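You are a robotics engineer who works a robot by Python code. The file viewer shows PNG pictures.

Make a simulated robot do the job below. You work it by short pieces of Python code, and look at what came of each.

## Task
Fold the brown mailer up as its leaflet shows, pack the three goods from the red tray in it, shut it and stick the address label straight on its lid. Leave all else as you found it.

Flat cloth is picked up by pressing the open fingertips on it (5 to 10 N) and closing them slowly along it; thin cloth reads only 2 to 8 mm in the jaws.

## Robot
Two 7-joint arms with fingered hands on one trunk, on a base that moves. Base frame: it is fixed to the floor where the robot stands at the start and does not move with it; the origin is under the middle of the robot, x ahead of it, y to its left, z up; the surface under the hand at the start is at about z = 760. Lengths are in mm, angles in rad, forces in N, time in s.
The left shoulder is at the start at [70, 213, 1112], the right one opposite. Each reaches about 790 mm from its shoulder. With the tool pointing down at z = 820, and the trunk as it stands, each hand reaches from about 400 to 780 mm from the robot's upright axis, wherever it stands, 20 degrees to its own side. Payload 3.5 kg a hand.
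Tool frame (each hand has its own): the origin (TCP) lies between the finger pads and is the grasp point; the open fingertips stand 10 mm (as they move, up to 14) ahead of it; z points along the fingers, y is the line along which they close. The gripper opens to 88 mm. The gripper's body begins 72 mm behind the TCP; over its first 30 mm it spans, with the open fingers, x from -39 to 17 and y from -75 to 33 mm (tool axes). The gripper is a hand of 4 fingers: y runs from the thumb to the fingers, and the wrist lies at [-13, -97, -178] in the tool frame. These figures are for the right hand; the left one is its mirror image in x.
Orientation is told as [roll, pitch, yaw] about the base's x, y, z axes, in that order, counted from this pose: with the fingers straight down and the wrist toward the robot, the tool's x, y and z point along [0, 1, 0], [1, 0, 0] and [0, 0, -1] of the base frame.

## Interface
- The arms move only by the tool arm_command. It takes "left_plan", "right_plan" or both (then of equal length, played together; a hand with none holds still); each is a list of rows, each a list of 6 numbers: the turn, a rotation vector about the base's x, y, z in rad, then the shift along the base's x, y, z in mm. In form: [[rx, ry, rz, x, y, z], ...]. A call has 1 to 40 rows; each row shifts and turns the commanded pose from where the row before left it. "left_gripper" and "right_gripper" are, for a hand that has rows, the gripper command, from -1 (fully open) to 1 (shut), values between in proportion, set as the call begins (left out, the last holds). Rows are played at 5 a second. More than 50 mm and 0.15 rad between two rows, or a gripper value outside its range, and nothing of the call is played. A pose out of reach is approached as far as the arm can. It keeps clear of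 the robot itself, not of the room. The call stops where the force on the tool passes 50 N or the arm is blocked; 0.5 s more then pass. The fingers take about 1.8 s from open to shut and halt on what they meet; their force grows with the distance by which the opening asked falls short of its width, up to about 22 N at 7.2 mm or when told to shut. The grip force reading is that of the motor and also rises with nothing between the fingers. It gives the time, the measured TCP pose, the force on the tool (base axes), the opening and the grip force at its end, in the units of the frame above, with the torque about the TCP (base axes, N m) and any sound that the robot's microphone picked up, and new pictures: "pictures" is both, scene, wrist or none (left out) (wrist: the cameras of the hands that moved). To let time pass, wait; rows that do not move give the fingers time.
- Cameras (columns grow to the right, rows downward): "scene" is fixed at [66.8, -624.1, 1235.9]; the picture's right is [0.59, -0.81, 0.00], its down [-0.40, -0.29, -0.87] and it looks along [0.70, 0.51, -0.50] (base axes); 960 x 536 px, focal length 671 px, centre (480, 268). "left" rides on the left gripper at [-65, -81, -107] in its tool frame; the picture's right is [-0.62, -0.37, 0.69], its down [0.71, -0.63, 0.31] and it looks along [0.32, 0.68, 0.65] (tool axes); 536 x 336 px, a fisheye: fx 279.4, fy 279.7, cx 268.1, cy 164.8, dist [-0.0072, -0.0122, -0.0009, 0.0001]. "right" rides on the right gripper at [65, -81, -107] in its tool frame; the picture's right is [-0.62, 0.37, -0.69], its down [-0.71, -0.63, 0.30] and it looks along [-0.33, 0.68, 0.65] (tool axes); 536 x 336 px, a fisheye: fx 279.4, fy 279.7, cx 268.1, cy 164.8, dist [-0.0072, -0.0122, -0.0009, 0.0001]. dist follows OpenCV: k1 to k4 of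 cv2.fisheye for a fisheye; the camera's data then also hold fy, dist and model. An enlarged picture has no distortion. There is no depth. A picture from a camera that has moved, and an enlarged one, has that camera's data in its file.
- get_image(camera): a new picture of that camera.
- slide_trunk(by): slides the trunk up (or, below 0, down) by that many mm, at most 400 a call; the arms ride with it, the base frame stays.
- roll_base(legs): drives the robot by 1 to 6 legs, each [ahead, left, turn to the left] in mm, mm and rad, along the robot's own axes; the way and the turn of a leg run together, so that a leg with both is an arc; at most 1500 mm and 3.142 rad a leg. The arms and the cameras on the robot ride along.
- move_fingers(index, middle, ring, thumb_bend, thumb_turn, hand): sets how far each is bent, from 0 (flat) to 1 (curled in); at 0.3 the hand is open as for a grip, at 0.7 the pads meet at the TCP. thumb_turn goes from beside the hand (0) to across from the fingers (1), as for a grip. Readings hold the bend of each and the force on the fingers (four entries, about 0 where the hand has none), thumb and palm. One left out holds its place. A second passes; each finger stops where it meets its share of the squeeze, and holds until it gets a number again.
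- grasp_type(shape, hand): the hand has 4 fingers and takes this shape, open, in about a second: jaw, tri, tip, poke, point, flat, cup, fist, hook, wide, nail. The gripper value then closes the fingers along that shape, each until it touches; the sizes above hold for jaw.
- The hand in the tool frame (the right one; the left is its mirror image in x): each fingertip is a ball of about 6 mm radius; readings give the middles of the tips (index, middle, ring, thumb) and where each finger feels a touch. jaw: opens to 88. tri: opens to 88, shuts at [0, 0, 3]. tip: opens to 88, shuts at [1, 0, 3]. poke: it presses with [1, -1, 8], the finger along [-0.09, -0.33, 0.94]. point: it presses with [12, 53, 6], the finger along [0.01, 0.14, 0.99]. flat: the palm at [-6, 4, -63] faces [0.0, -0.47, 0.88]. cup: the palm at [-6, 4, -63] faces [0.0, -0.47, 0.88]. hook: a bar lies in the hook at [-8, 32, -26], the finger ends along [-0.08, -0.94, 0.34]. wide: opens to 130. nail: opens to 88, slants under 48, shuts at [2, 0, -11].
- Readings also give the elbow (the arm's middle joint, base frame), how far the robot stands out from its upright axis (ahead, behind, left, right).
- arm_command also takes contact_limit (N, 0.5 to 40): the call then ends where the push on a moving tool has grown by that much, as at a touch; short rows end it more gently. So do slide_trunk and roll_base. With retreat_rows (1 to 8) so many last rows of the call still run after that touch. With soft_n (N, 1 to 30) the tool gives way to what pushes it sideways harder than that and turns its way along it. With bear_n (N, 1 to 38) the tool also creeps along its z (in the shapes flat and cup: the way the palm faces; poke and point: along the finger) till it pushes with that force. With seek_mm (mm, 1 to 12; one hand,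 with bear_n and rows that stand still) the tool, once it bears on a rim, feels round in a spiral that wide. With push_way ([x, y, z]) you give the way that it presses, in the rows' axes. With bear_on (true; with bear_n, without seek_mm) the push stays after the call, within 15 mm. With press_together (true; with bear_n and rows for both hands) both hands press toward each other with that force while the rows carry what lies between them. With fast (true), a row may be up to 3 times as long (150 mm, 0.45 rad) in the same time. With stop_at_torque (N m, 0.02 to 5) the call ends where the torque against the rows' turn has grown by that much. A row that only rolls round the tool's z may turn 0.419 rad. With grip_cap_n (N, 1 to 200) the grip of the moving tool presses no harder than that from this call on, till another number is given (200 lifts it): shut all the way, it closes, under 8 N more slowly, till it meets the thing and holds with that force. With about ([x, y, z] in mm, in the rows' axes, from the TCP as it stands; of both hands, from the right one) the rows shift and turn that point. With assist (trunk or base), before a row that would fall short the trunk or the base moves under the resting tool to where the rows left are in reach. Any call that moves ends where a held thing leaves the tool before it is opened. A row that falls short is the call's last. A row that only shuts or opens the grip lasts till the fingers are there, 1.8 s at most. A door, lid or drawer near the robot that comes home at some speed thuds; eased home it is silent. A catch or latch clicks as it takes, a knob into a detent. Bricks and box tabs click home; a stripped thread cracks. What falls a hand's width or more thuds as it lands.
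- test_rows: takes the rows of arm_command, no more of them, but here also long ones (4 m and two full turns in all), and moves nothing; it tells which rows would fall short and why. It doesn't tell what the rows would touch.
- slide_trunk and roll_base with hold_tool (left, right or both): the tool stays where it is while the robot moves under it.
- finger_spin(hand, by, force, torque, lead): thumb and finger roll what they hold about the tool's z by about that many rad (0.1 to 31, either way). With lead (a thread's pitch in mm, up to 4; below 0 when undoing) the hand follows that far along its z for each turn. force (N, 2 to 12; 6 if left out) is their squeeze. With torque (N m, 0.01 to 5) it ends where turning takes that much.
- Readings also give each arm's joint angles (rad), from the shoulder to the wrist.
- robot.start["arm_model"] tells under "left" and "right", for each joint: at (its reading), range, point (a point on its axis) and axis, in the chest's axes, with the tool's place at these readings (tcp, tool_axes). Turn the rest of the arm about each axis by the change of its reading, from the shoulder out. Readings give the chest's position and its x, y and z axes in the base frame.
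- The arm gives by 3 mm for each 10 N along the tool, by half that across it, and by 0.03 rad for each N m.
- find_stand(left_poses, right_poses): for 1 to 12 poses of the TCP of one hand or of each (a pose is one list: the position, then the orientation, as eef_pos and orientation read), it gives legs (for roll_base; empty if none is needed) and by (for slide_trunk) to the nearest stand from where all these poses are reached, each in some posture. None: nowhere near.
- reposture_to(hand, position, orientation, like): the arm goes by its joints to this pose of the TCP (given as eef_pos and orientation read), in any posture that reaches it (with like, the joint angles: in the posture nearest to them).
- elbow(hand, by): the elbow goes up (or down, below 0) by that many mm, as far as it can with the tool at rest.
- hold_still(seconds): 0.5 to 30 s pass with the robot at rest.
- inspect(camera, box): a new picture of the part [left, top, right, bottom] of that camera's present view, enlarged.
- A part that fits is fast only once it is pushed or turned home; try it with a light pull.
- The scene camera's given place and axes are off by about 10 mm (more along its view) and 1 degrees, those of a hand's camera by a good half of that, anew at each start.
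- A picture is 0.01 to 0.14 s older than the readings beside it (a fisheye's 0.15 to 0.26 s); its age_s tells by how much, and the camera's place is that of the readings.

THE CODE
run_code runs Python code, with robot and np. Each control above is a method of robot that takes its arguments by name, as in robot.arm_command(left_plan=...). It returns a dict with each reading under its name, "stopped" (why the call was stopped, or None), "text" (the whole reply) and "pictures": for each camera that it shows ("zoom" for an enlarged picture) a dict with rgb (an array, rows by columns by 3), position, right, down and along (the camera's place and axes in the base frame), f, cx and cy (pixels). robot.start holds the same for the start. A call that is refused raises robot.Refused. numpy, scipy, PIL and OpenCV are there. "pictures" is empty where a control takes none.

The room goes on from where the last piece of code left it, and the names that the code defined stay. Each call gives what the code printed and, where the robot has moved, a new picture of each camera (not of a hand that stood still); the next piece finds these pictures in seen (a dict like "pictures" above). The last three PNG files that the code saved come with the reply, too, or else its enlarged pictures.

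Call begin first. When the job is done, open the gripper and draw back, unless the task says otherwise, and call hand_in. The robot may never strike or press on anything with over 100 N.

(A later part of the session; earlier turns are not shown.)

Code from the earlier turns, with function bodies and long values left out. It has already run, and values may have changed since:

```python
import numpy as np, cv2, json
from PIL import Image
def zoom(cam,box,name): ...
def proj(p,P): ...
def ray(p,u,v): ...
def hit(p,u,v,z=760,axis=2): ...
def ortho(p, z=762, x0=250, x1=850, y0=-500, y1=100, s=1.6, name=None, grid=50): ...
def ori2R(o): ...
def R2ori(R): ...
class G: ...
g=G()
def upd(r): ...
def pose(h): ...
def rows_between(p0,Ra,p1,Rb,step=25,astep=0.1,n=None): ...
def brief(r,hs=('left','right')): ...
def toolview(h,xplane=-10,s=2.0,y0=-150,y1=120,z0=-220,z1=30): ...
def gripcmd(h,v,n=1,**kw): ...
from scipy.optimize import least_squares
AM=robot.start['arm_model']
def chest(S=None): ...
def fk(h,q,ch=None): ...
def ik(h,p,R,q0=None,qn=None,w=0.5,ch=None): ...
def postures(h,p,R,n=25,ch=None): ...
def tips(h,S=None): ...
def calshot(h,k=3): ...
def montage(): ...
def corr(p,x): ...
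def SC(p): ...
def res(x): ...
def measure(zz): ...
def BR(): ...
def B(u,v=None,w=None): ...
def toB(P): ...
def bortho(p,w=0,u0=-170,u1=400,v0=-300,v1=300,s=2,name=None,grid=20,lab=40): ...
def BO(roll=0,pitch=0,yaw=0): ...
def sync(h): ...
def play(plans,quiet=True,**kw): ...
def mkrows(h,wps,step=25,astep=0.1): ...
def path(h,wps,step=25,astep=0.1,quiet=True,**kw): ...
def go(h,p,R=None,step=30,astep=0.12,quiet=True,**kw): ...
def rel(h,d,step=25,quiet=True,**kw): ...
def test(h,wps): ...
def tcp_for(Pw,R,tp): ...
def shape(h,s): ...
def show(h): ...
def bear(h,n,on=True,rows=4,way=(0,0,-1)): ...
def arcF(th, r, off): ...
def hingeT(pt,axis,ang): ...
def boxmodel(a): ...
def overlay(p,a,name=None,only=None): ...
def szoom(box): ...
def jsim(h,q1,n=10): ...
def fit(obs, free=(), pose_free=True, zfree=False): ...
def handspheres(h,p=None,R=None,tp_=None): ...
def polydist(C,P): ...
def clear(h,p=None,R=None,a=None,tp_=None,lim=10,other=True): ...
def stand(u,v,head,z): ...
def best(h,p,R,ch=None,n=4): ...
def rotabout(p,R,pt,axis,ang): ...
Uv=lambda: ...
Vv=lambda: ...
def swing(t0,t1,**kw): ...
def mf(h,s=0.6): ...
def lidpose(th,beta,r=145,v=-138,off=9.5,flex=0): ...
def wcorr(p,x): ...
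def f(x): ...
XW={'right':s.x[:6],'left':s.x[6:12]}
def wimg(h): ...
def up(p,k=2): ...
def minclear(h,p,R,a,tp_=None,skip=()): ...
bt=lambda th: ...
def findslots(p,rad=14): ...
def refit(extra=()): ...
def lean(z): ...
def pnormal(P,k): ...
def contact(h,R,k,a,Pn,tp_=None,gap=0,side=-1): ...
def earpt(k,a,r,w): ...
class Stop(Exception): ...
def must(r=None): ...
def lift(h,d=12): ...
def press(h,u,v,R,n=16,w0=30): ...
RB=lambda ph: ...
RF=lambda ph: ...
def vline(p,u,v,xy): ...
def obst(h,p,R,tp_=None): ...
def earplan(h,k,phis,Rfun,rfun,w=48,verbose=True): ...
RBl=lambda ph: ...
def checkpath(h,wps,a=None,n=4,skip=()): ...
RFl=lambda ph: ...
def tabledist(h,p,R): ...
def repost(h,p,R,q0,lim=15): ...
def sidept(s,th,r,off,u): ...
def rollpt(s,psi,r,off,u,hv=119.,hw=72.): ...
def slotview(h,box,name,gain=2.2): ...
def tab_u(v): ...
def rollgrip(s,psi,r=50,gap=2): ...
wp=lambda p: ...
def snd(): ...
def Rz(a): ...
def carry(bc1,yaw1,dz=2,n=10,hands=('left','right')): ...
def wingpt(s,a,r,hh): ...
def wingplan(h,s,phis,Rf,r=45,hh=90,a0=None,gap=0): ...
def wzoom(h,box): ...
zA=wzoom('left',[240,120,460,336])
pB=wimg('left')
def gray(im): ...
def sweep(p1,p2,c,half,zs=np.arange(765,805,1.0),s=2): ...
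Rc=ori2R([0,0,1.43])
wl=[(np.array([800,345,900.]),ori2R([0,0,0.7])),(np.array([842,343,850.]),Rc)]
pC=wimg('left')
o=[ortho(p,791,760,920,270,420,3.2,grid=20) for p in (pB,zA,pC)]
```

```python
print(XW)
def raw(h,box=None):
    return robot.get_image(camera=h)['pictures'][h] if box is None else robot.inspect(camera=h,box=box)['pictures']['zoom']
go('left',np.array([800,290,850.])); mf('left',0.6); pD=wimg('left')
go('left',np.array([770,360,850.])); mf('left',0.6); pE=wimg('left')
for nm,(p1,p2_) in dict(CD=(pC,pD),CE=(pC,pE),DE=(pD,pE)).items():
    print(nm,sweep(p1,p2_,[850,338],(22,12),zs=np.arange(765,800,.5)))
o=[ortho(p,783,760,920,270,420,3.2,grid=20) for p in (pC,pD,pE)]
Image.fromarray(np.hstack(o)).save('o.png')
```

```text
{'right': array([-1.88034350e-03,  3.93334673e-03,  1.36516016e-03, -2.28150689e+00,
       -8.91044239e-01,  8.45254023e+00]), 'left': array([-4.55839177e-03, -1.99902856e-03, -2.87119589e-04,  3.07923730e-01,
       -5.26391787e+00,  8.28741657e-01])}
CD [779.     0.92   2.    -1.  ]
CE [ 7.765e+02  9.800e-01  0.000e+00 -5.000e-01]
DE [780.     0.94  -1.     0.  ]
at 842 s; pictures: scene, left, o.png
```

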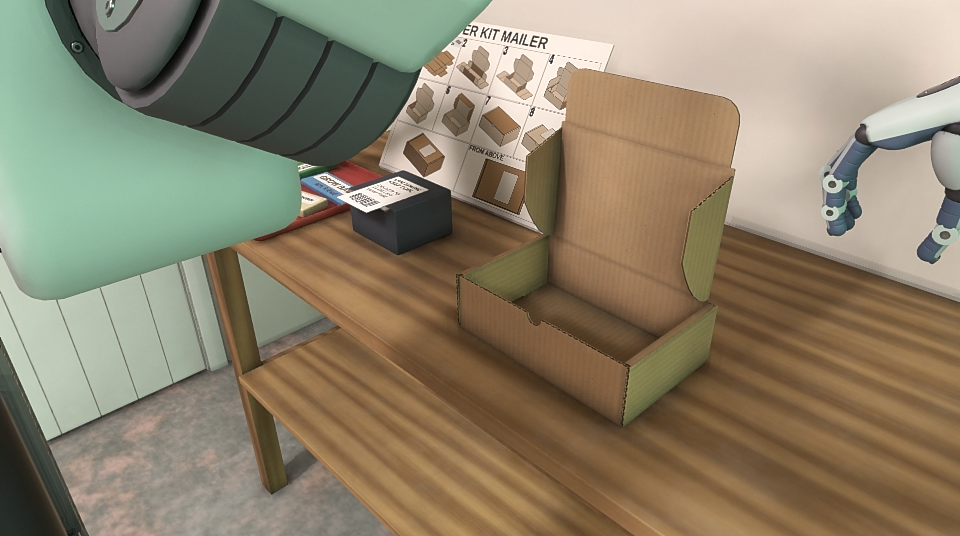

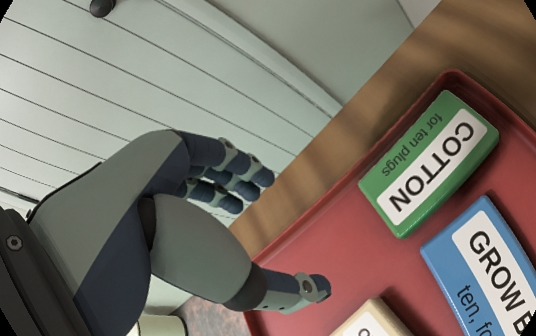

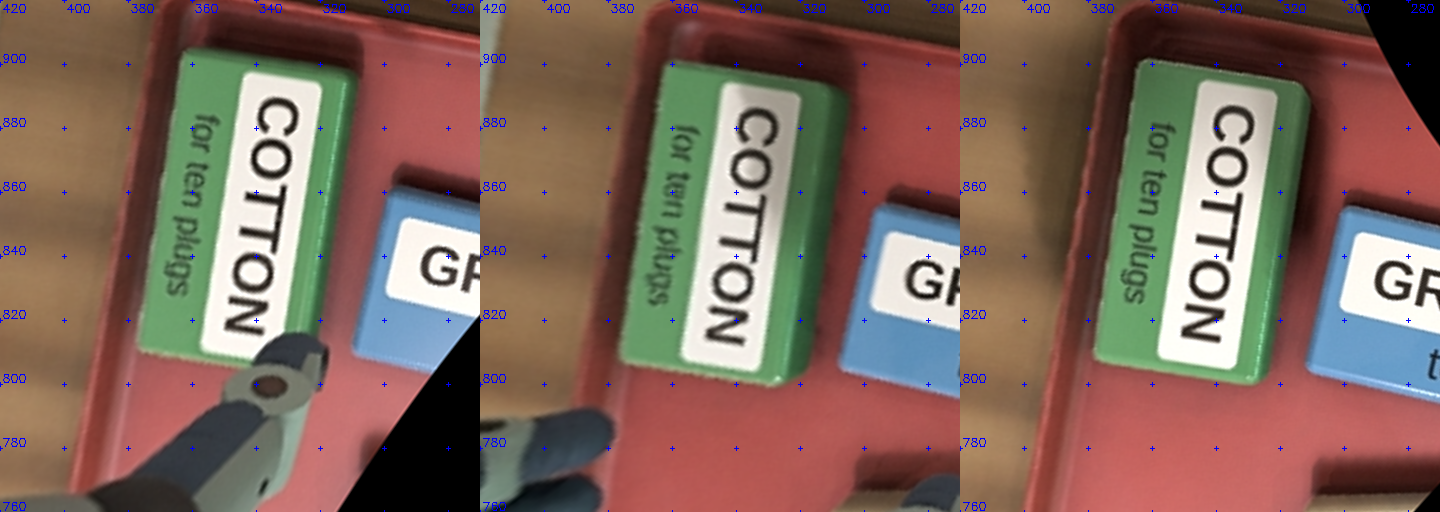

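```python
def match(pref,p,c,z_,half,search=22,s=2.5):
    A=gray(ortho(pref,z_,c[0]-half[0],c[0]+half[0],c[1]-half[1],c[1]+half[1],s,grid=0))
    Bm=gray(ortho(p,z_,c[0]-half[0]-search,c[0]+half[0]+search,c[1]-half[1]-search,c[1]+half[1]+search,s,grid=0))
    r=cv2.matchTemplate(cv2.GaussianBlur(Bm,(0,0),1.2),cv2.GaussianBlur(A,(0,0),1.2),cv2.TM_CCOEFF_NORMED)
    i,j=np.unravel_index(r.argmax(),r.shape)
    P=np.array([c[0]-(i/s-search),c[1]-(j/s-search),z_]); return proj(p,P),r.max(),P
views=[zA,pB,pC,pD,pE]; obsB=[]; P0=[]
feats=[('co1',(868,336),779,(18,16)),('co2',(818,343),779,(18,16)),('gb1',(823,278),776,(18,20)),('gb2',(800,200),776,(18,20)),('oy1',(735,290),779,(18,20)),('oy2',(737,222),779,(18,20))]
for k,(nm,c,z_,half) in enumerate(feats):
    P0.append([c[0],c[1],z_]); line=nm
    for j,p in enumerate(views):
        uv,sc_,P=match(zA,p,c,z_,half)
        line+=' | %.2f %s'%(sc_,(P[:2]-c).round(1))
        if sc_>0.8: obsB.append((j,k,uv))
    print(line)
def resB(x):
    he=x[:6]; dv=x[6:6+6*len(views)].reshape(-1,6); P=x[6+6*len(views):].reshape(-1,3); o=[]
    V=[wcorr(p,he+d) for p,d in zip(views,dv)]
    for j,k,uv in obsB: o+=list((proj(V[j],P[k])-uv)/V[j]['f']*280/0.5)
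    return np.r_[o,(he+XW['left'])/[.008,.008,.008,5,5,5],(dv/[.004,.004,.004,1,1,1]).ravel(),(P[0,2]-P[1,2])*3,(P[2,2]-P[3,2])*3,(P[4,2]-P[5,2])*3]
s=least_squares(resB,np.r_[np.zeros(6+6*len(views)),np.ravel(P0)])
print(s.x[:6].round(4),s.cost); print(s.x[6:36].reshape(-1,6).round(3)); print(s.x[36:].reshape(-1,3).round(1))
```

```text
co1 | 1.00 [0. 0.] | 0.89 [ 5.6 -4.4] | 0.98 [10.8 -5.6] | 0.90 [ 8.8 -4.4] | 0.96 [10.  -4.8]
co2 | 1.00 [0. 0.] | 0.93 [ 5.6 -4. ] | 0.94 [10.4 -5.2] | 0.97 [ 8.4 -4. ] | 0.98 [ 9.6 -4.4]
gb1 | 1.00 [0. 0.] | 0.97 [ 4.4 -3.2] | 0.54 [12.4 -4.8] | 0.97 [ 9.6 -4.4] | 0.98 [10.4 -3.6]
gb2 | 1.00 [0. 0.] | 0.97 [ 3.2 -3.2] | 0.00 [22. 22.] | 0.61 [14.  21.6] | 1.00 [ 22.  -10.8]
oy1 | 1.00 [0. 0.] | 0.98 [ 4.  -3.2] | 1.00 [-0.8  6.4] | 0.32 [ 10. -22.] | 1.00 [-14.8 -17.2]
oy2 | 1.00 [0. 0.] | 0.98 [ 3.2 -4. ] | 0.00 [22. 22.] | 1.00 [-2.4 -9.2] | 1.00 [-8.8 21.6]
[-1.2000e-03 -3.1100e-02 -5.8000e-03  7.5533e+00 -2.0939e+00 -5.8787e+00] 2699.6058697929325
[[ 2.400e-02  1.100e-02 -3.000e-03 -1.302e+00 -1.970e-01 -6.080e-01]
 [ 6.000e-03 -6.000e-03 -1.700e-02  2.835e+00  8.180e-01  1.560e+00]
 [-3.200e-02 -1.600e-02 -2.400e-02 -2.809e+00 -2.767e+00 -9.720e+00]
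 [ 1.800e-02  1.600e-02  4.800e-02 -8.970e-01  1.155e+00  8.273e+00]
 [-1.800e-02 -1.300e-02 -5.000e-03  2.486e+00  6.970e-01  2.930e-01]]
[[879.1 328.3 780.1]
 [828.4 334.9 780.5]
 [835.7 273.8 768.7]
 [824.5 188.6 766.8]
 [735.  274.8 790. ]
 [739.6 223.  787.8]]
at 842 s; pictures: none, as the robot has not moved
```

```python
obsB=[o for o in obsB if not (o[0]>=2 and o[1]>=3)]
s=least_squares(resB,np.r_[np.zeros(6+6*len(views)),np.ravel(P0)])
print(s.x[:6].round(4),s.cost); print(s.x[6:36].reshape(-1,6).round(3)); print(s.x[36:].reshape(-1,3).round(1))
V=[wcorr(p,s.x[:6]+d) for p,d in zip(views,s.x[6:36].reshape(-1,6))]
zc=s.x[36:].reshape(-1,3)[:2,2].mean()
o=[ortho(p,zc,760,920,270,420,3.2,grid=20) for p in (V[1],V[3],V[4])]
Image.fromarray(np.hstack(o)).save('o.png')
```

```text
[ 9.9000e-03  2.0000e-03  3.7000e-03 -2.8955e+00  1.6666e+00  3.6403e+00] 4.298999632731114
[[ 0.005  0.001  0.002  0.142 -0.559 -0.171]
 [-0.003 -0.    -0.001  0.044  0.444  0.363]
 [-0.001 -0.002  0.001 -0.57   0.43   0.123]
 [ 0.001  0.001 -0.     0.248 -0.262  0.077]
 [ 0.     0.    -0.001  0.032 -0.196 -0.214]]
[[875.2 333.9 779.9]
 [825.3 341.6 779.9]
 [830.5 277.8 774.6]
 [806.1 199.8 774.6]
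 [741.4 290.2 779.7]
 [742.3 222.1 779.7]]
at 842 s; pictures: o.png
```

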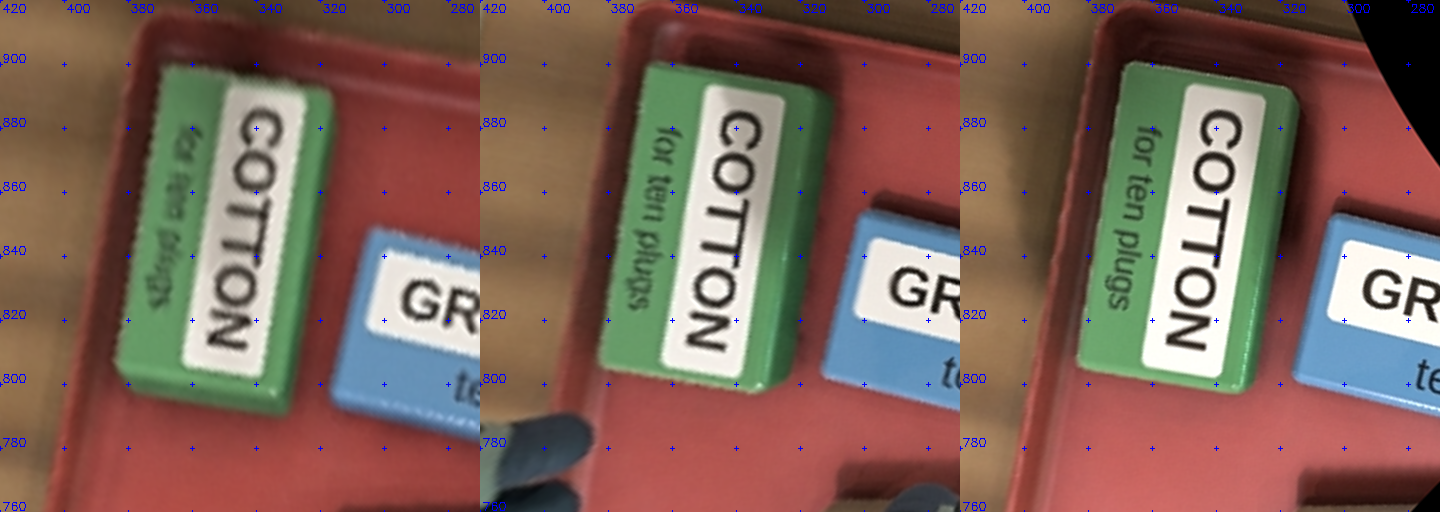

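```python
XW['left']=XW['left']+s.x[:6]*0.7
def strip(p,c,ang,z_,L=60,Wd=60,s_=7):
    e=np.array([np.cos(ang),np.sin(ang),0]); n=np.array([-e[1],e[0],0])
    A_,B_=np.meshgrid(np.linspace(L/2,-L/2,int(L*s_/2)),np.linspace(Wd,-Wd,int(2*Wd*s_)),indexing='ij')
    uv=proj(p,np.array([c[0],c[1],z_])+A_[...,None]*e+B_[...,None]*n).astype(np.float32)
    im=cv2.remap(np.ascontiguousarray(p['rgb']),uv[...,0],uv[...,1],cv2.INTER_CUBIC)
    for t in range(-Wd,Wd+1,5):
        x=int((Wd-t)*s_); cv2.line(im,(x,0),(x,8 if t%10 else 14),(255,255,0),1)
        if t%10==0: cv2.putText(im,str(t),(x+2,24),0,0.4,(255,255,0),1)
    return im
cc=(848.5,350.7); ang=np.radians(-8.5)
Image.fromarray(np.clip(np.vstack([strip(p,cc,ang,780,L=50) for p in V])*1.3,0,255).astype(np.uint8)).save('o.png')
n_=np.array([-np.sin(ang),np.cos(ang),0])
for p in V: print(((np.array(p['position'])-[*cc,780])@n_).round(),round(p['position'][2]-780))
```

```text
-249.0 337
-92.0 257
-83.0 178
-142.0 178
-76.0 177
at 842 s; pictures: o.png
```

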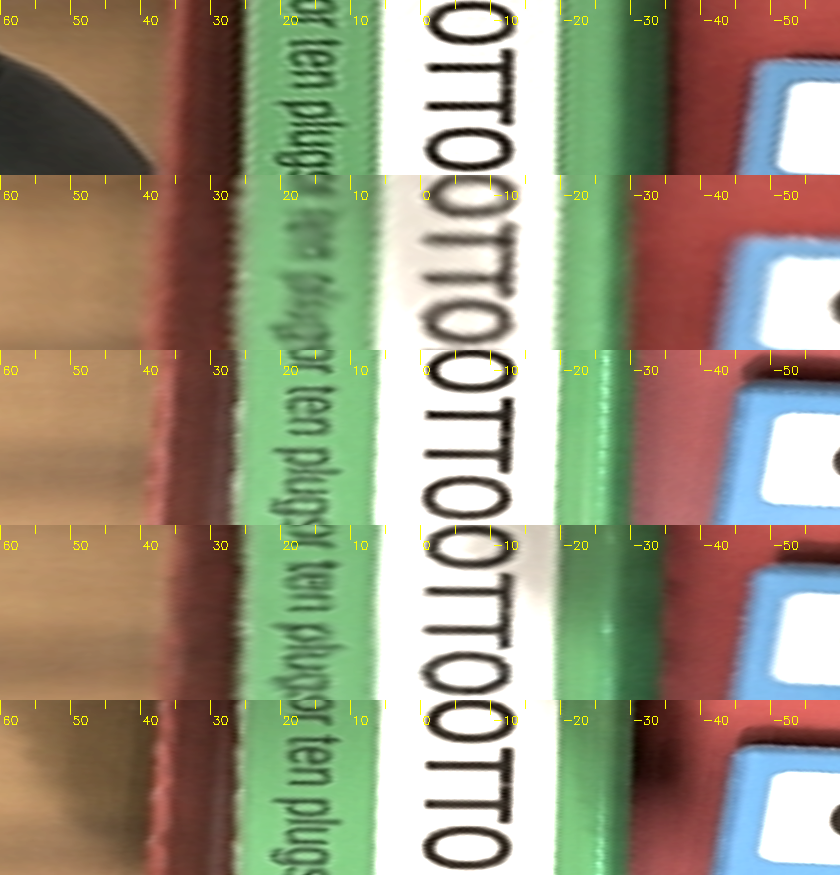

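```python
h='left'
e_=np.array([np.cos(ang),np.sin(ang),0]); n_=np.array([-e_[1],e_[0],0])
cp=lambda s_,n,z_: np.array([*cc,z_])+s_*e_+n*n_
Rc=ori2R([0,0,ang+np.pi/2])
go(h,cp(22,0,815),Rc,step=20); go(h,cp(22,0,797),Rc,step=6); mf(h,0.5)
def tl(): 
    T=tips(h)-[*cc,0]; print('tips s,n,z',np.c_[T@e_,T@n_,T[:,2]].round(1).tolist(),'F',np.round(g.S[h+'_force'],1),g.S[h+'_finger forces'],g.S['stopped'])
tl()
pF=wimg(h); Image.fromarray(up(pF,2)['rgb']).save('pF.png')
Image.fromarray(strip(pF,cc,ang,780,L=130)).save('o.png')
```

```text
>> left hand out of reach, approached as far as the arm can: row 2 (row 2: the arm is stretched; short by 7.0 mm and 0.0 rad)
tips s,n,z [[25.8, 37.0, 807.1], [12.1, 37.6, 806.6], [-3.0, 37.9, 810.8], [20.8, -36.3, 806.9]] F [-0.3 -0.4 -1. ] [0.0, 0.0, 0.0, 0.0, 0.1, 0.0] None
at 845 s; pictures: scene, left, pF.png, o.png
```

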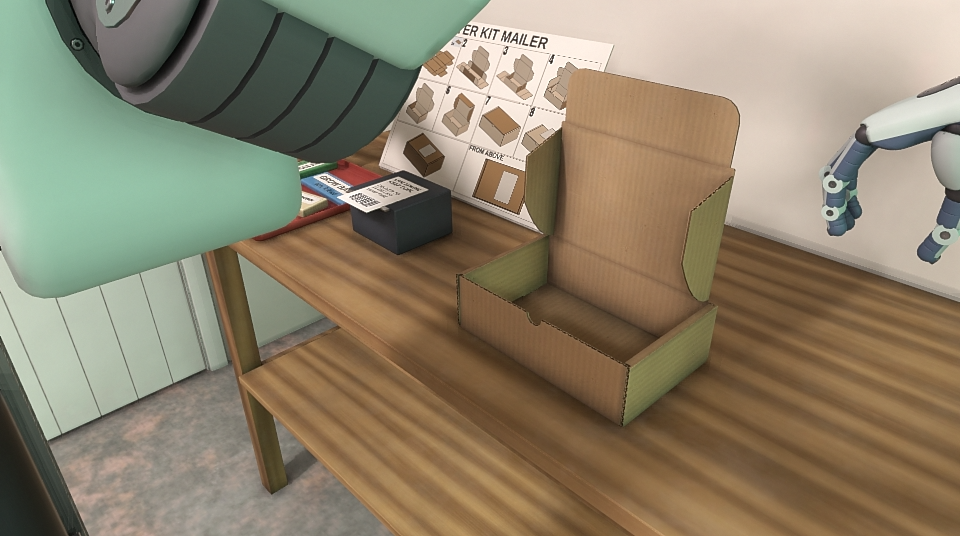

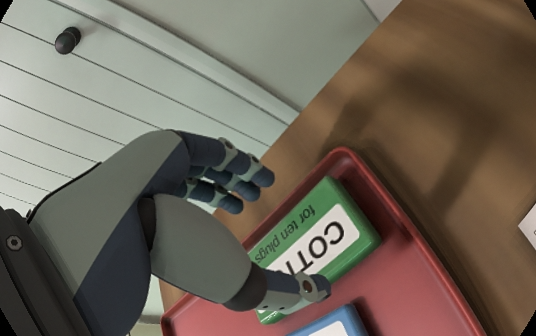

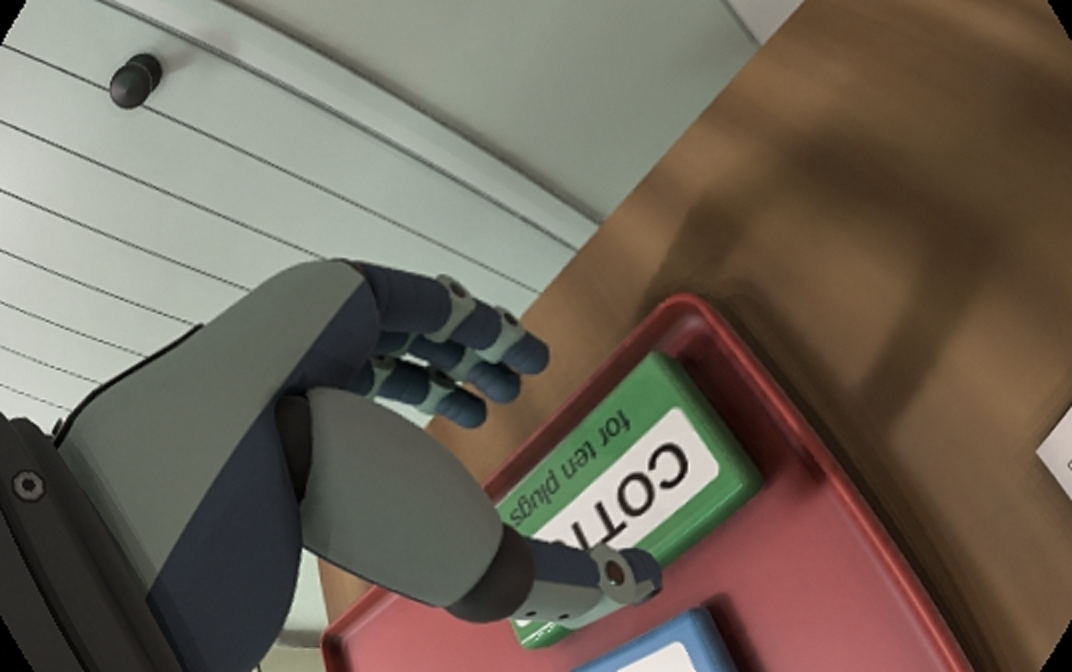

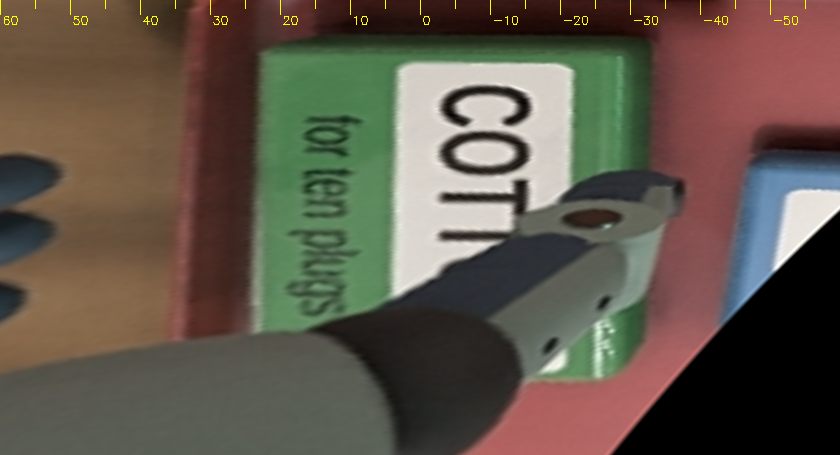

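```python
go(h,cp(22,0,835),Rc,step=15)
r=upd(robot.slide_trunk(by=-90,hold_tool='both')); print(r['stopped']); sync('left'); sync('right'); show('right')
go(h,cp(22,-2,815),Rc,step=12); go(h,cp(22,-2,797),Rc,step=6); mf(h,0.5); tl(); print(np.round(g.S['left_joint angles'],2))
pF=wimg(h); zF=wzoom(h,[200,130,380,336])
im=zF['rgb'].copy()
for T in tips(h):
    uv=proj(zF,T); rr=6.2*zF['f']/((T-zF['position'])@zF['along']); cv2.circle(im,tuple(int(x) for x in uv),int(rr),(255,255,0),1)
Image.fromarray(im).save('pF.png')
Image.fromarray(strip(pF,cc,ang,780,L=130)).save('o.png')
```

```text
None
r tcp [-39.1, -288.5, 260.7] tips [[-44.4, -261.0, 257.1], [-29.6, -260.3, 256.7], [-15.5, -259.7, 261.0], [-38.8, -317.7, 257.3]] F [0.5, 0.2, -0.6] ff [0.0, 0.0, 0.0, 0.0, 0.0, 0.1] w 43.5 q [2.81, 0.67, -0.16, 1.63, -0.14, -1.26, -1.83]
tips s,n,z [[27.3, 32.8, 793.5], [13.6, 33.2, 793.0], [-1.5, 33.4, 797.1], [23.1, -40.6, 793.7]] F [-0.5  0.5 -0.3] [0.1, 0.0, 0.0, 0.0, 0.0, 0.0] None
[ 1.66  0.49 -0.58  0.74  0.07 -0.67  1.16]
at 851 s; pictures: scene, left, pF.png, o.png
```

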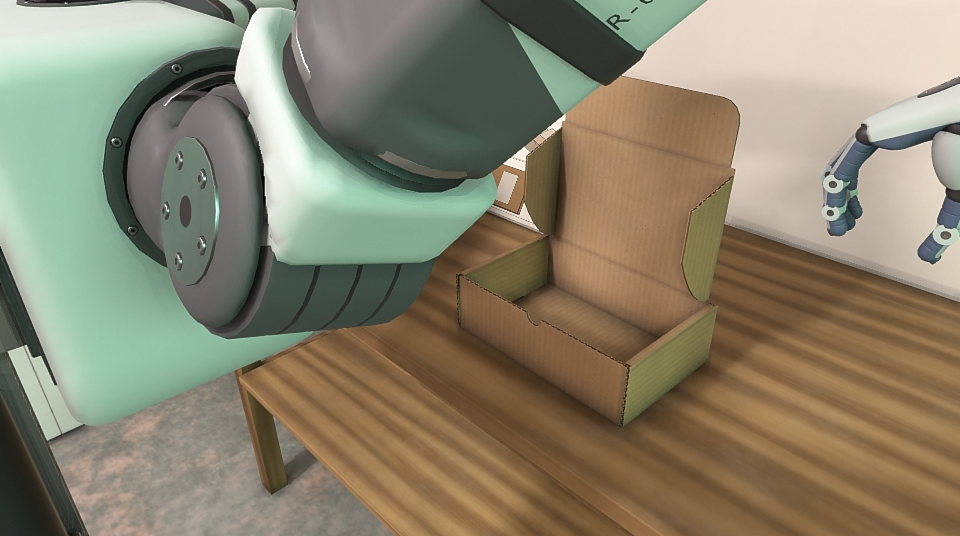

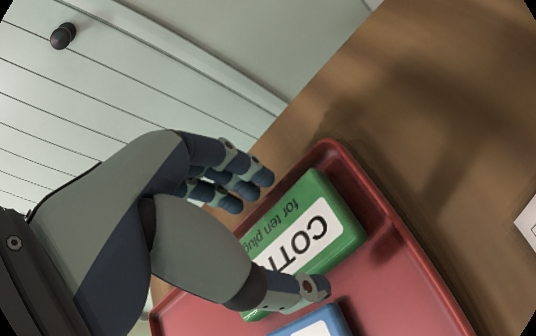

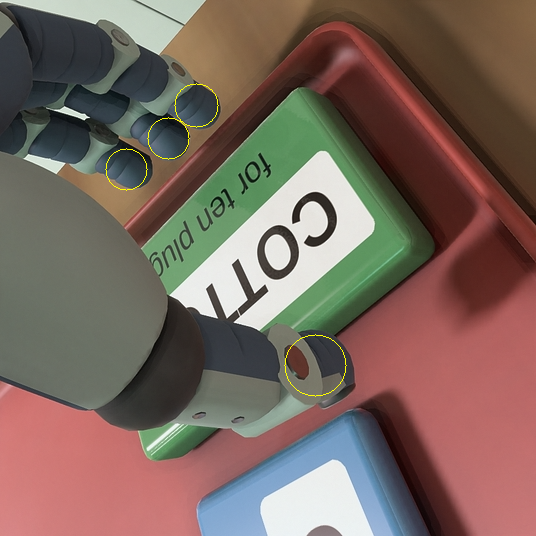

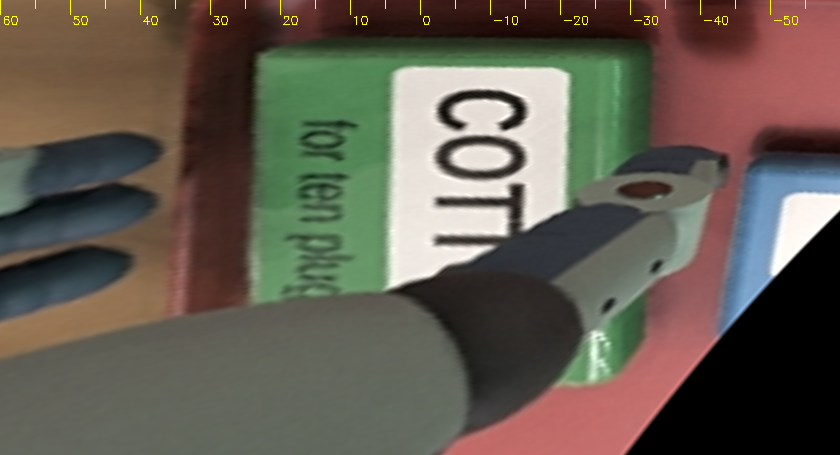

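```python
p0=g.cmd[h][0].copy(); 
def to(dn,z_,**kw):
    p=p0+dn*n_; p[2]=z_; go(h,p,step=2.5,**kw); tl()
to(0,785,contact_limit=3)
to(-3,783.5,contact_limit=3)
to(-7,782,contact_limit=3)
to(-7,775,contact_limit=3)
pF=wimg(h); zF=wzoom(h,[200,130,380,336]); Image.fromarray(zF['rgb']).save('pF.png')
```

```text
tips s,n,z [[27.6, 33.2, 782.3], [13.6, 32.8, 781.4], [-1.5, 33.0, 785.5], [23.0, -41.0, 782.0]] F [ 0.2 -0.6  0.9] [1.6, 0.1, 0.0, 0.1, 0.1, 0.1] None
tips s,n,z [[26.2, 33.8, 780.8], [13.2, 30.3, 779.7], [-1.9, 30.5, 783.8], [22.7, -43.5, 780.1]] F [0.3 0.6 2.9] [2.6, 0.2, 0.0, 0.0, 0.1, 0.0] None
tips s,n,z [[26.5, 26.4, 777.7], [13.8, 26.9, 777.5], [-1.3, 27.1, 781.5], [23.2, -47.0, 778.2]] F [-0.3 -0.4 -0.5] [0.0, 0.0, 0.1, 0.0, 0.0, 0.0] None
tips s,n,z [[24.8, 26.0, 772.0], [11.1, 26.0, 772.7], [-3.0, 26.6, 775.9], [21.4, -47.4, 772.3]] F [-0.1 -1.1  2. ] [0.1, 2.2, 0.0, 0.1, 0.0, 0.0] None
at 855 s; pictures: scene, left, pF.png
```

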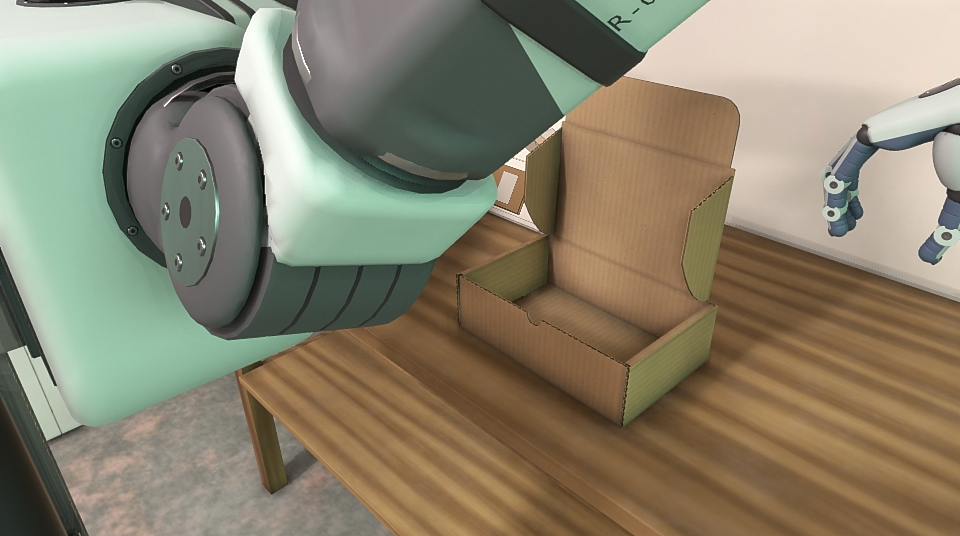

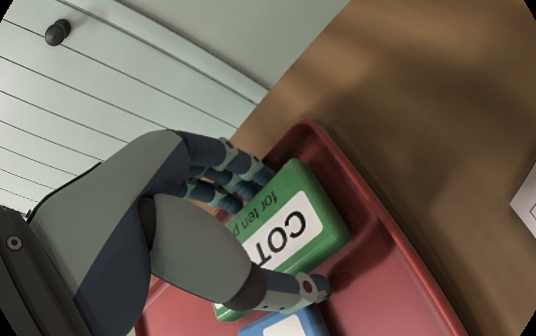

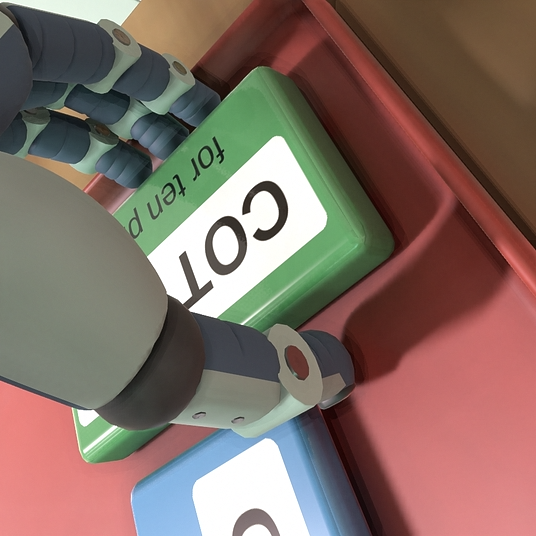

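```python
go(h,g.cmd[h][0]+[0,0,0.8]); 
gripcmd(h,1,n=5,grip_cap_n=10); tl(); print(g.S['left_gripper_width'])
go(h,g.cmd[h][0]+[0,0,25],step=6); tl(); 
go(h,g.cmd[h][0]+[0,0,50],step=15); print(mf(h,1)); tl(); print(g.S['left_gripper_width'])
pG=wimg(h); Image.fromarray(up(pG,2)['rgb']).save('pG.png')
```

```text
tips s,n,z [[26.2, 18.8, 772.3], [11.3, 19.4, 772.2], [-2.4, 21.4, 775.6], [22.2, -43.8, 773.0]] F [ 0.2 -0.6  0.9] [5.8, 3.2, 0.9, 0.1, 9.8, 0.0] None
49.4
tips s,n,z [[27.8, 17.9, 796.8], [12.9, 18.6, 796.7], [-0.8, 20.6, 800.0], [23.6, -44.7, 797.5]] F [ 0.5 -0.5 -1.3] [5.7, 3.2, 1.0, 0.0, 9.9, 0.1] None
[-0.01 -0.08 -0.04]
tips s,n,z [[27.3, 19.9, 847.0], [12.3, 20.5, 846.9], [-1.4, 22.5, 850.2], [23.2, -42.7, 847.7]] F [ 0.5  0.2 -0.1] [5.7, 3.2, 1.0, 0.0, 9.9, 0.1] None
49.2
at 862 s; pictures: scene, left, pG.png
```

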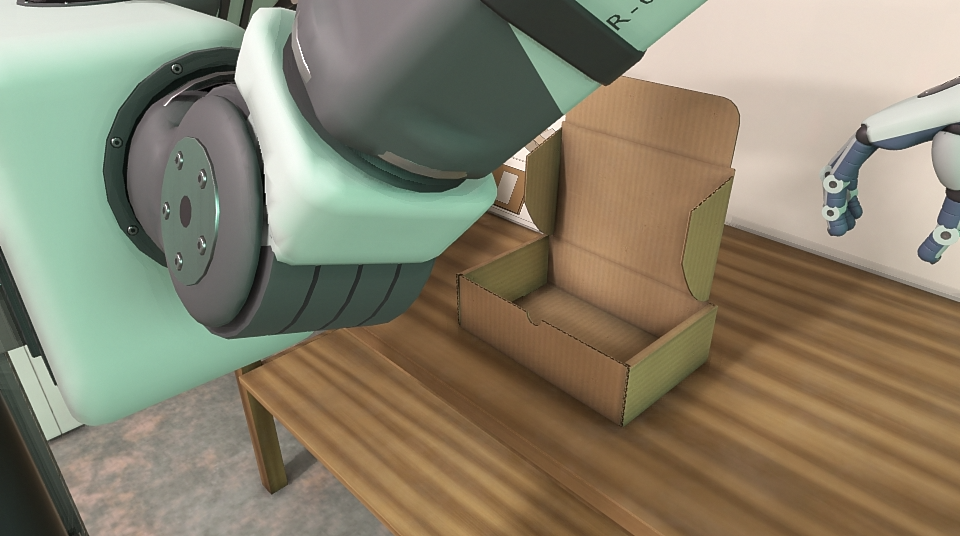

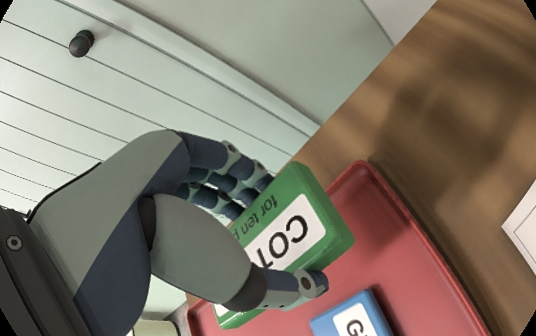

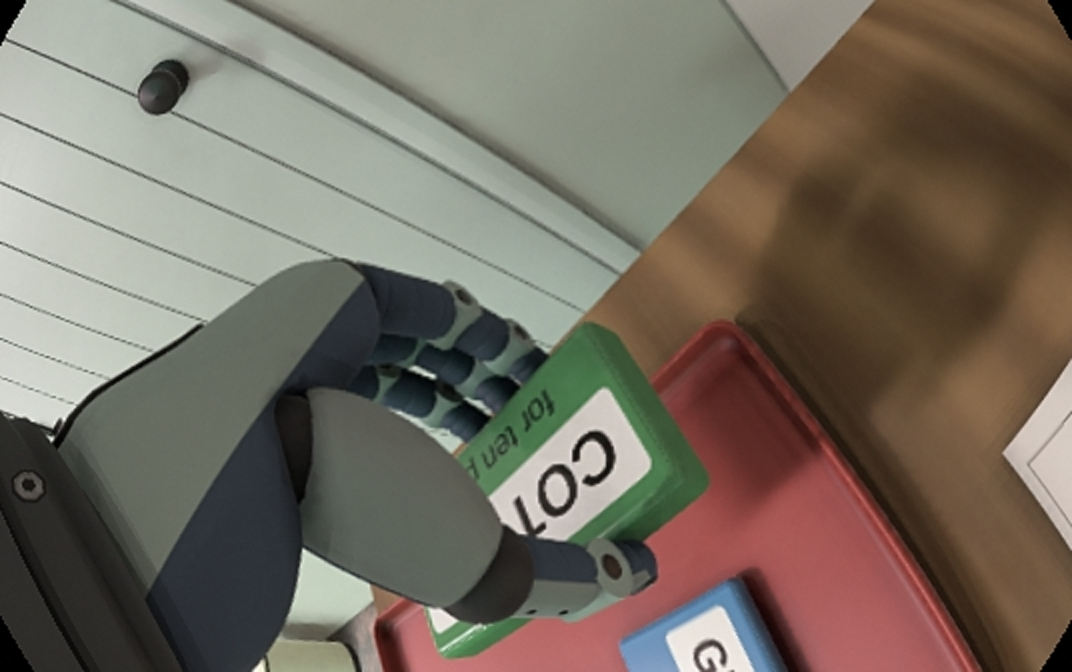

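```python
r=upd(robot.slide_trunk(by=90,hold_tool='right')); print(r['stopped']); sync('left'); sync('right'); print(pose('left')[0])
Rl=BO(0,0,-1.57)
wl=[(np.array([720,220,945.]),ori2R([0,0,0.5])),(np.array([650,0,945.]),ori2R([0,0,-0.7])),(B(-105,130,170),BO(0,0,-1.3)),(B(-80,-10,140),Rl),(B(-24,-50,110),Rl)]
m=checkpath(h,wl)
if m>10: 
    path(h,wl,step=28,astep=0.1); must(); show(h); mf(h,0.5)
z=szoom([420,150,760,440]); overlay(z,g.a,'ov.png')
w=wimg(h); overlay(up(w,2),g.a,'ov2.png')
```

```text
None
[869.4 339.  939.2]
[(12.0, 'Wr:f2@4'), (103.0, 'dispTop:tip0@1'), (186.0, 'hand@4')]
every row is in reach
l tcp [-24.5, -50.8, 111.8] tips [[-30.1, -78.9, 108.9], [-15.2, -79.7, 108.8], [-0.6, -79.6, 111.4], [-24.0, -15.5, 110.2]] F [0.5, -0.1, -0.2] ff [5.5, 3.1, 1.3, 0.0, 9.8, 0.0] w 49.2 q [2.0, -0.22, 0.41, 1.58, -0.32, -0.17, -1.11]
at 873 s; pictures: scene, left, ov.png, ov2.png
```

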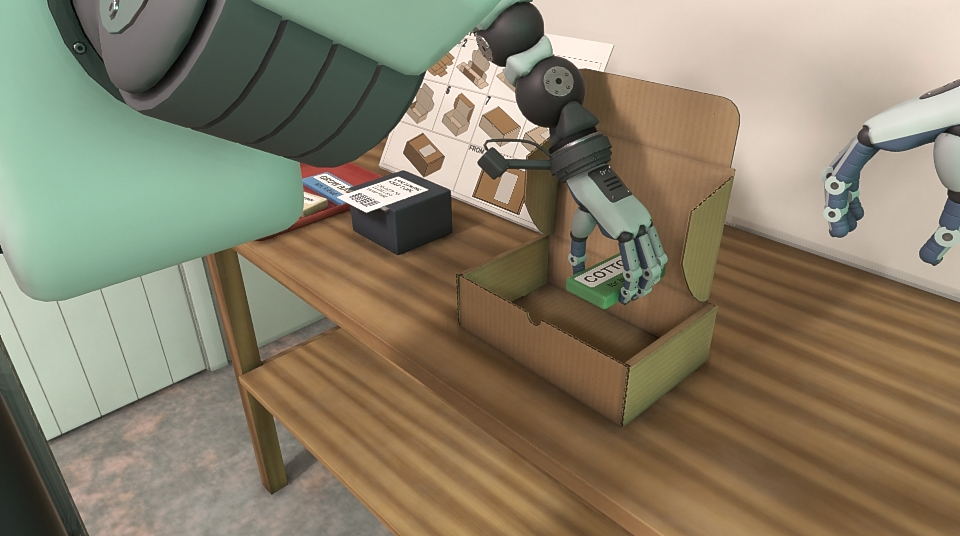

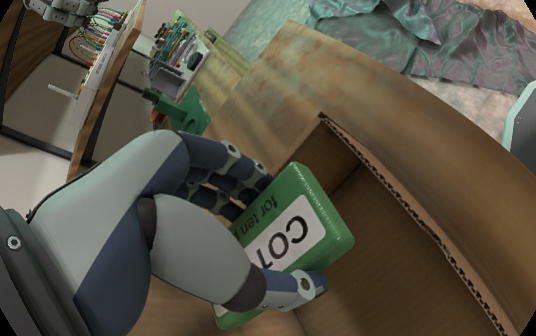

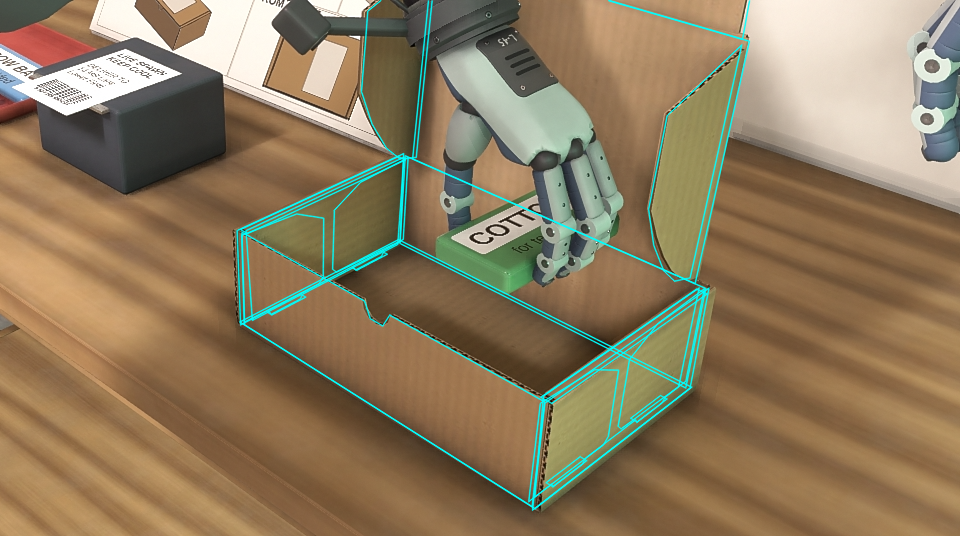

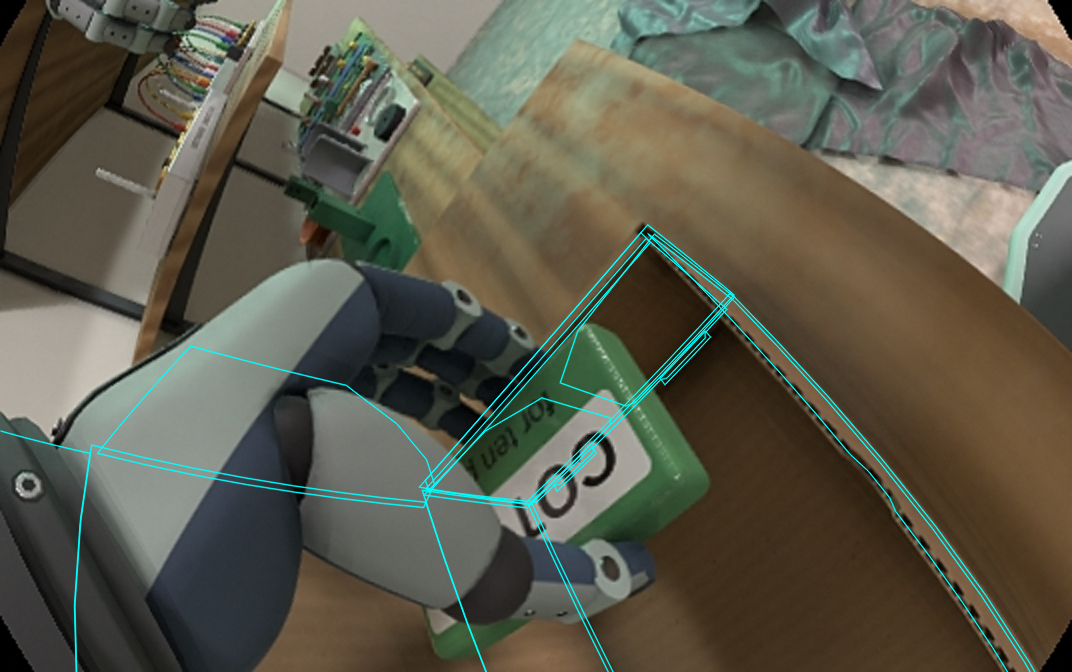

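```python
wl=[(B(-22,-54,60),Rl),(B(-22,-54,20),Rl)]
checkpath(h,wl+[(B(-22,-54,10),Rl)])
path(h,wl,step=12,contact_limit=5); must(); show(h)
go(h,B(-22,-54,9.5),step=2,contact_limit=2); show(h); print(g.S['stopped'])
sync(h)
gripcmd(h,-0.35,n=4); show(h); print(snd(),g.S['stopped'])
sync(h); rel(h,(0,3,30),step=8); show(h)
w=wimg(h); overlay(up(w,2),g.a,'ov2.png')
z=szoom([420,150,760,440])
```

```text
[(0.4, 'base:tip1@2'), (261.0, 'dispTop:wrist@2'), (191.0, 'hand@0')]
every row is in reach
l tcp [-21.5, -51.7, 20.7] tips [[-27.1, -79.8, 17.7], [-12.2, -80.5, 17.5], [1.2, -80.5, 20.8], [-23.0, -17.0, 17.7]] F [-0.3, -0.4, -0.6] ff [5.7, 3.0, 1.0, 0.0, 9.7, 0.1] w 49.2 q [1.7, -0.24, 0.38, 1.35, -0.28, -0.16, -1.22]
l tcp [-21.0, -53.8, 10.2] tips [[-26.5, -81.9, 7.2], [-11.6, -82.7, 7.0], [1.8, -82.6, 10.4], [-22.4, -19.1, 7.2]] F [-0.8, 0.5, 0.8] ff [5.6, 3.1, 1.2, 0.0, 9.8, 0.0] w 49.2 q [1.67, -0.24, 0.36, 1.32, -0.28, -0.16, -1.22]
None
l tcp [-20.8, -54.3, 9.7] tips [[-26.4, -86.2, 5.9], [-12.2, -89.8, 6.4], [2.2, -88.4, 9.7], [-22.4, -16.1, 8.2]] F [-0.9, -0.2, 0.1] ff [0.0, 0.3, 0.1, 0.1, 0.1, 0.0] w 58.3 q [1.66, -0.24, 0.36, 1.31, -0.28, -0.16, -1.22]
[] None
l tcp [-22.1, -51.0, 41.5] tips [[-28.1, -86.9, 37.9], [-13.6, -86.5, 38.2], [0.6, -86.6, 41.2], [-21.2, -14.3, 39.8]] F [0.1, -0.1, -0.4] ff [0.0, 0.0, 0.1, 0.0, 0.1, 0.1] w 59.3 q [1.76, -0.21, 0.41, 1.41, -0.26, -0.16, -1.23]
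at 882 s; pictures: scene, left, ov2.png
```

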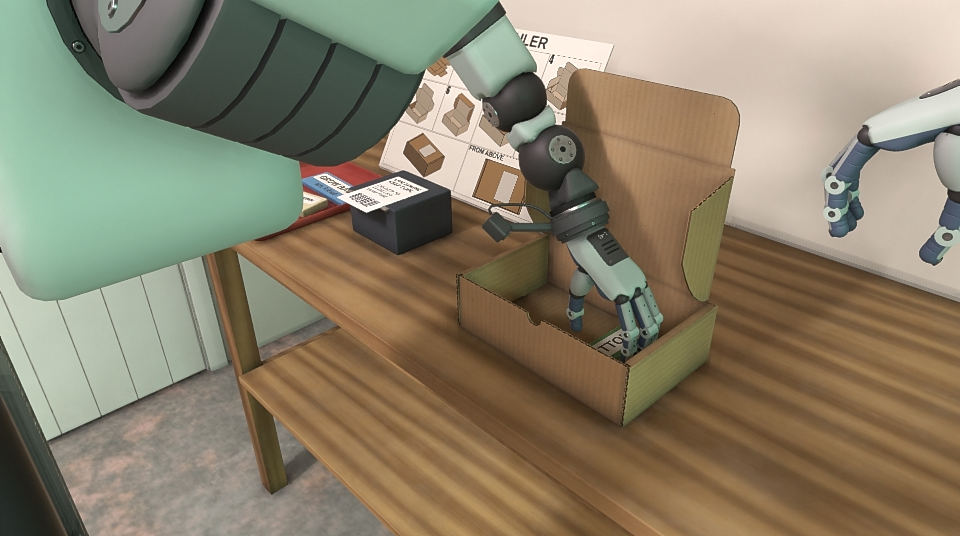

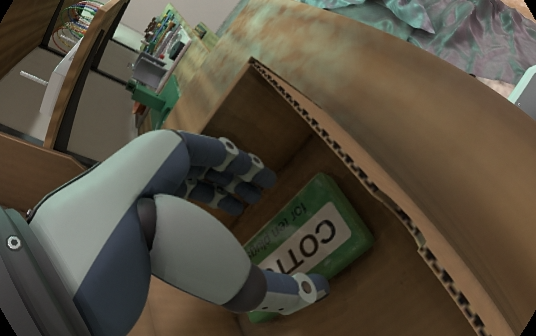

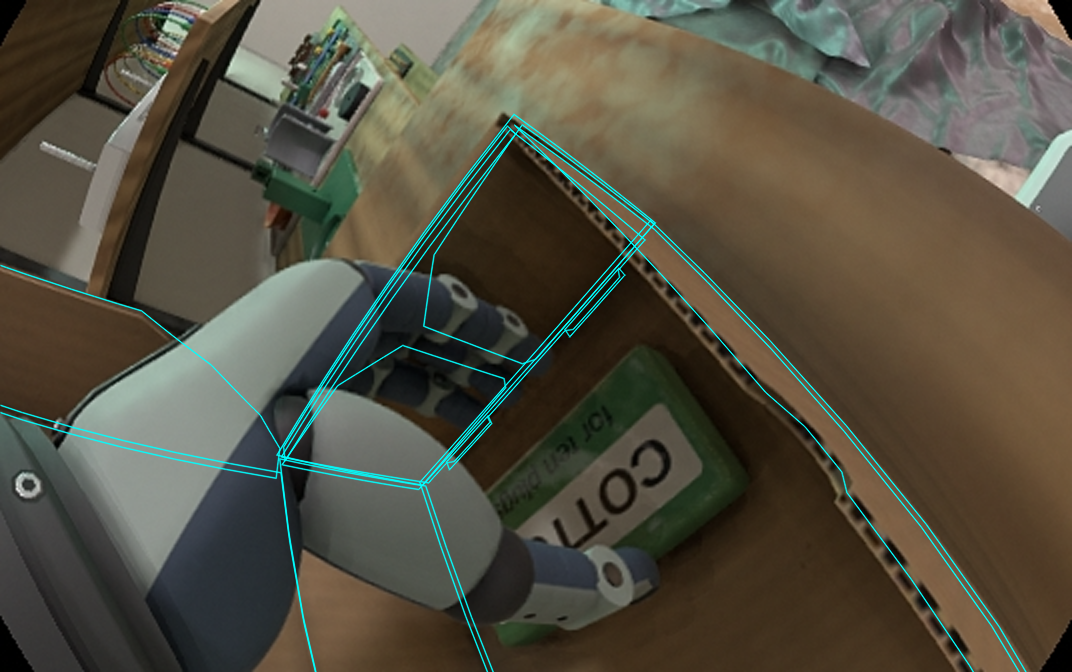

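```python
def btop(p,w_,u0=-85,u1=85,v0=-130,v1=130,s_=3.6,gain=1.8,name='o.png'):
    U,Vv_=np.meshgrid(u1-np.arange(int((u1-u0)*s_))/s_,v1-np.arange(int((v1-v0)*s_))/s_,indexing='ij')
    P=g.bc+np.stack([U,Vv_,np.full_like(U,w_)],-1)@BR().T
    uv=proj(p,P).astype(np.float32); im=cv2.remap(np.ascontiguousarray(p['rgb']),uv[...,0],uv[...,1],cv2.INTER_CUBIC)
    im=np.clip(im*gain,0,255).astype(np.uint8)
    for u in range(int(np.ceil(u0/20)*20),int(u1)+1,20):
        y=int((u1-u)*s_); cv2.putText(im,str(u),(2,y),0,0.4,(255,255,0),1)
        for v in range(int(np.ceil(v0/20)*20),int(v1)+1,20): cv2.drawMarker(im,(int((v1-v)*s_),y),(0,255,255),cv2.MARKER_CROSS,5,1)
    for v in range(int(np.ceil(v0/20)*20),int(v1)+1,20): cv2.putText(im,str(v),(int((v1-v)*s_),12),0,0.4,(255,255,0),1)
    if name: Image.fromarray(im).save(name)
    return im
Rp=BO(0,0,-1.2)
go(h,B(-15,-20,55),Rp,step=12,left_gripper=0.9); gripcmd(h,0.9,n=4); show(h)
w=wimg(h); btop(w,15)
clear(h,B(-5,-8,13),Rp,lim=25,other=False); clear(h,B(-5,-36,13),Rp,lim=25,other=False)
```

```text
l tcp [-15.8, -21.7, 55.6] tips [[-17.8, -30.9, 52.8], [-4.2, -26.0, 51.7], [9.6, -21.9, 56.1], [-18.3, -13.3, 53.0]] F [-0.1, -0.2, 0.2] ff [0.1, 0.1, 0.1, 0.0, 0.1, 0.0] w 3.5 q [1.86, -0.13, 0.46, 1.66, -0.12, 0.16, -0.98]
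base:f0 12,tip0 4,f1 11,tip1 3,f2 14,tip2 7,thumb 21,tip3 4 | Wl:wrist 12 | table tip1 6
base:f0 12,tip0 4,f1 11,tip1 3,f2 14,tip2 7,thumb 21,tip3 4 | table tip1 6
at 884 s; pictures: scene, left, o.png
```

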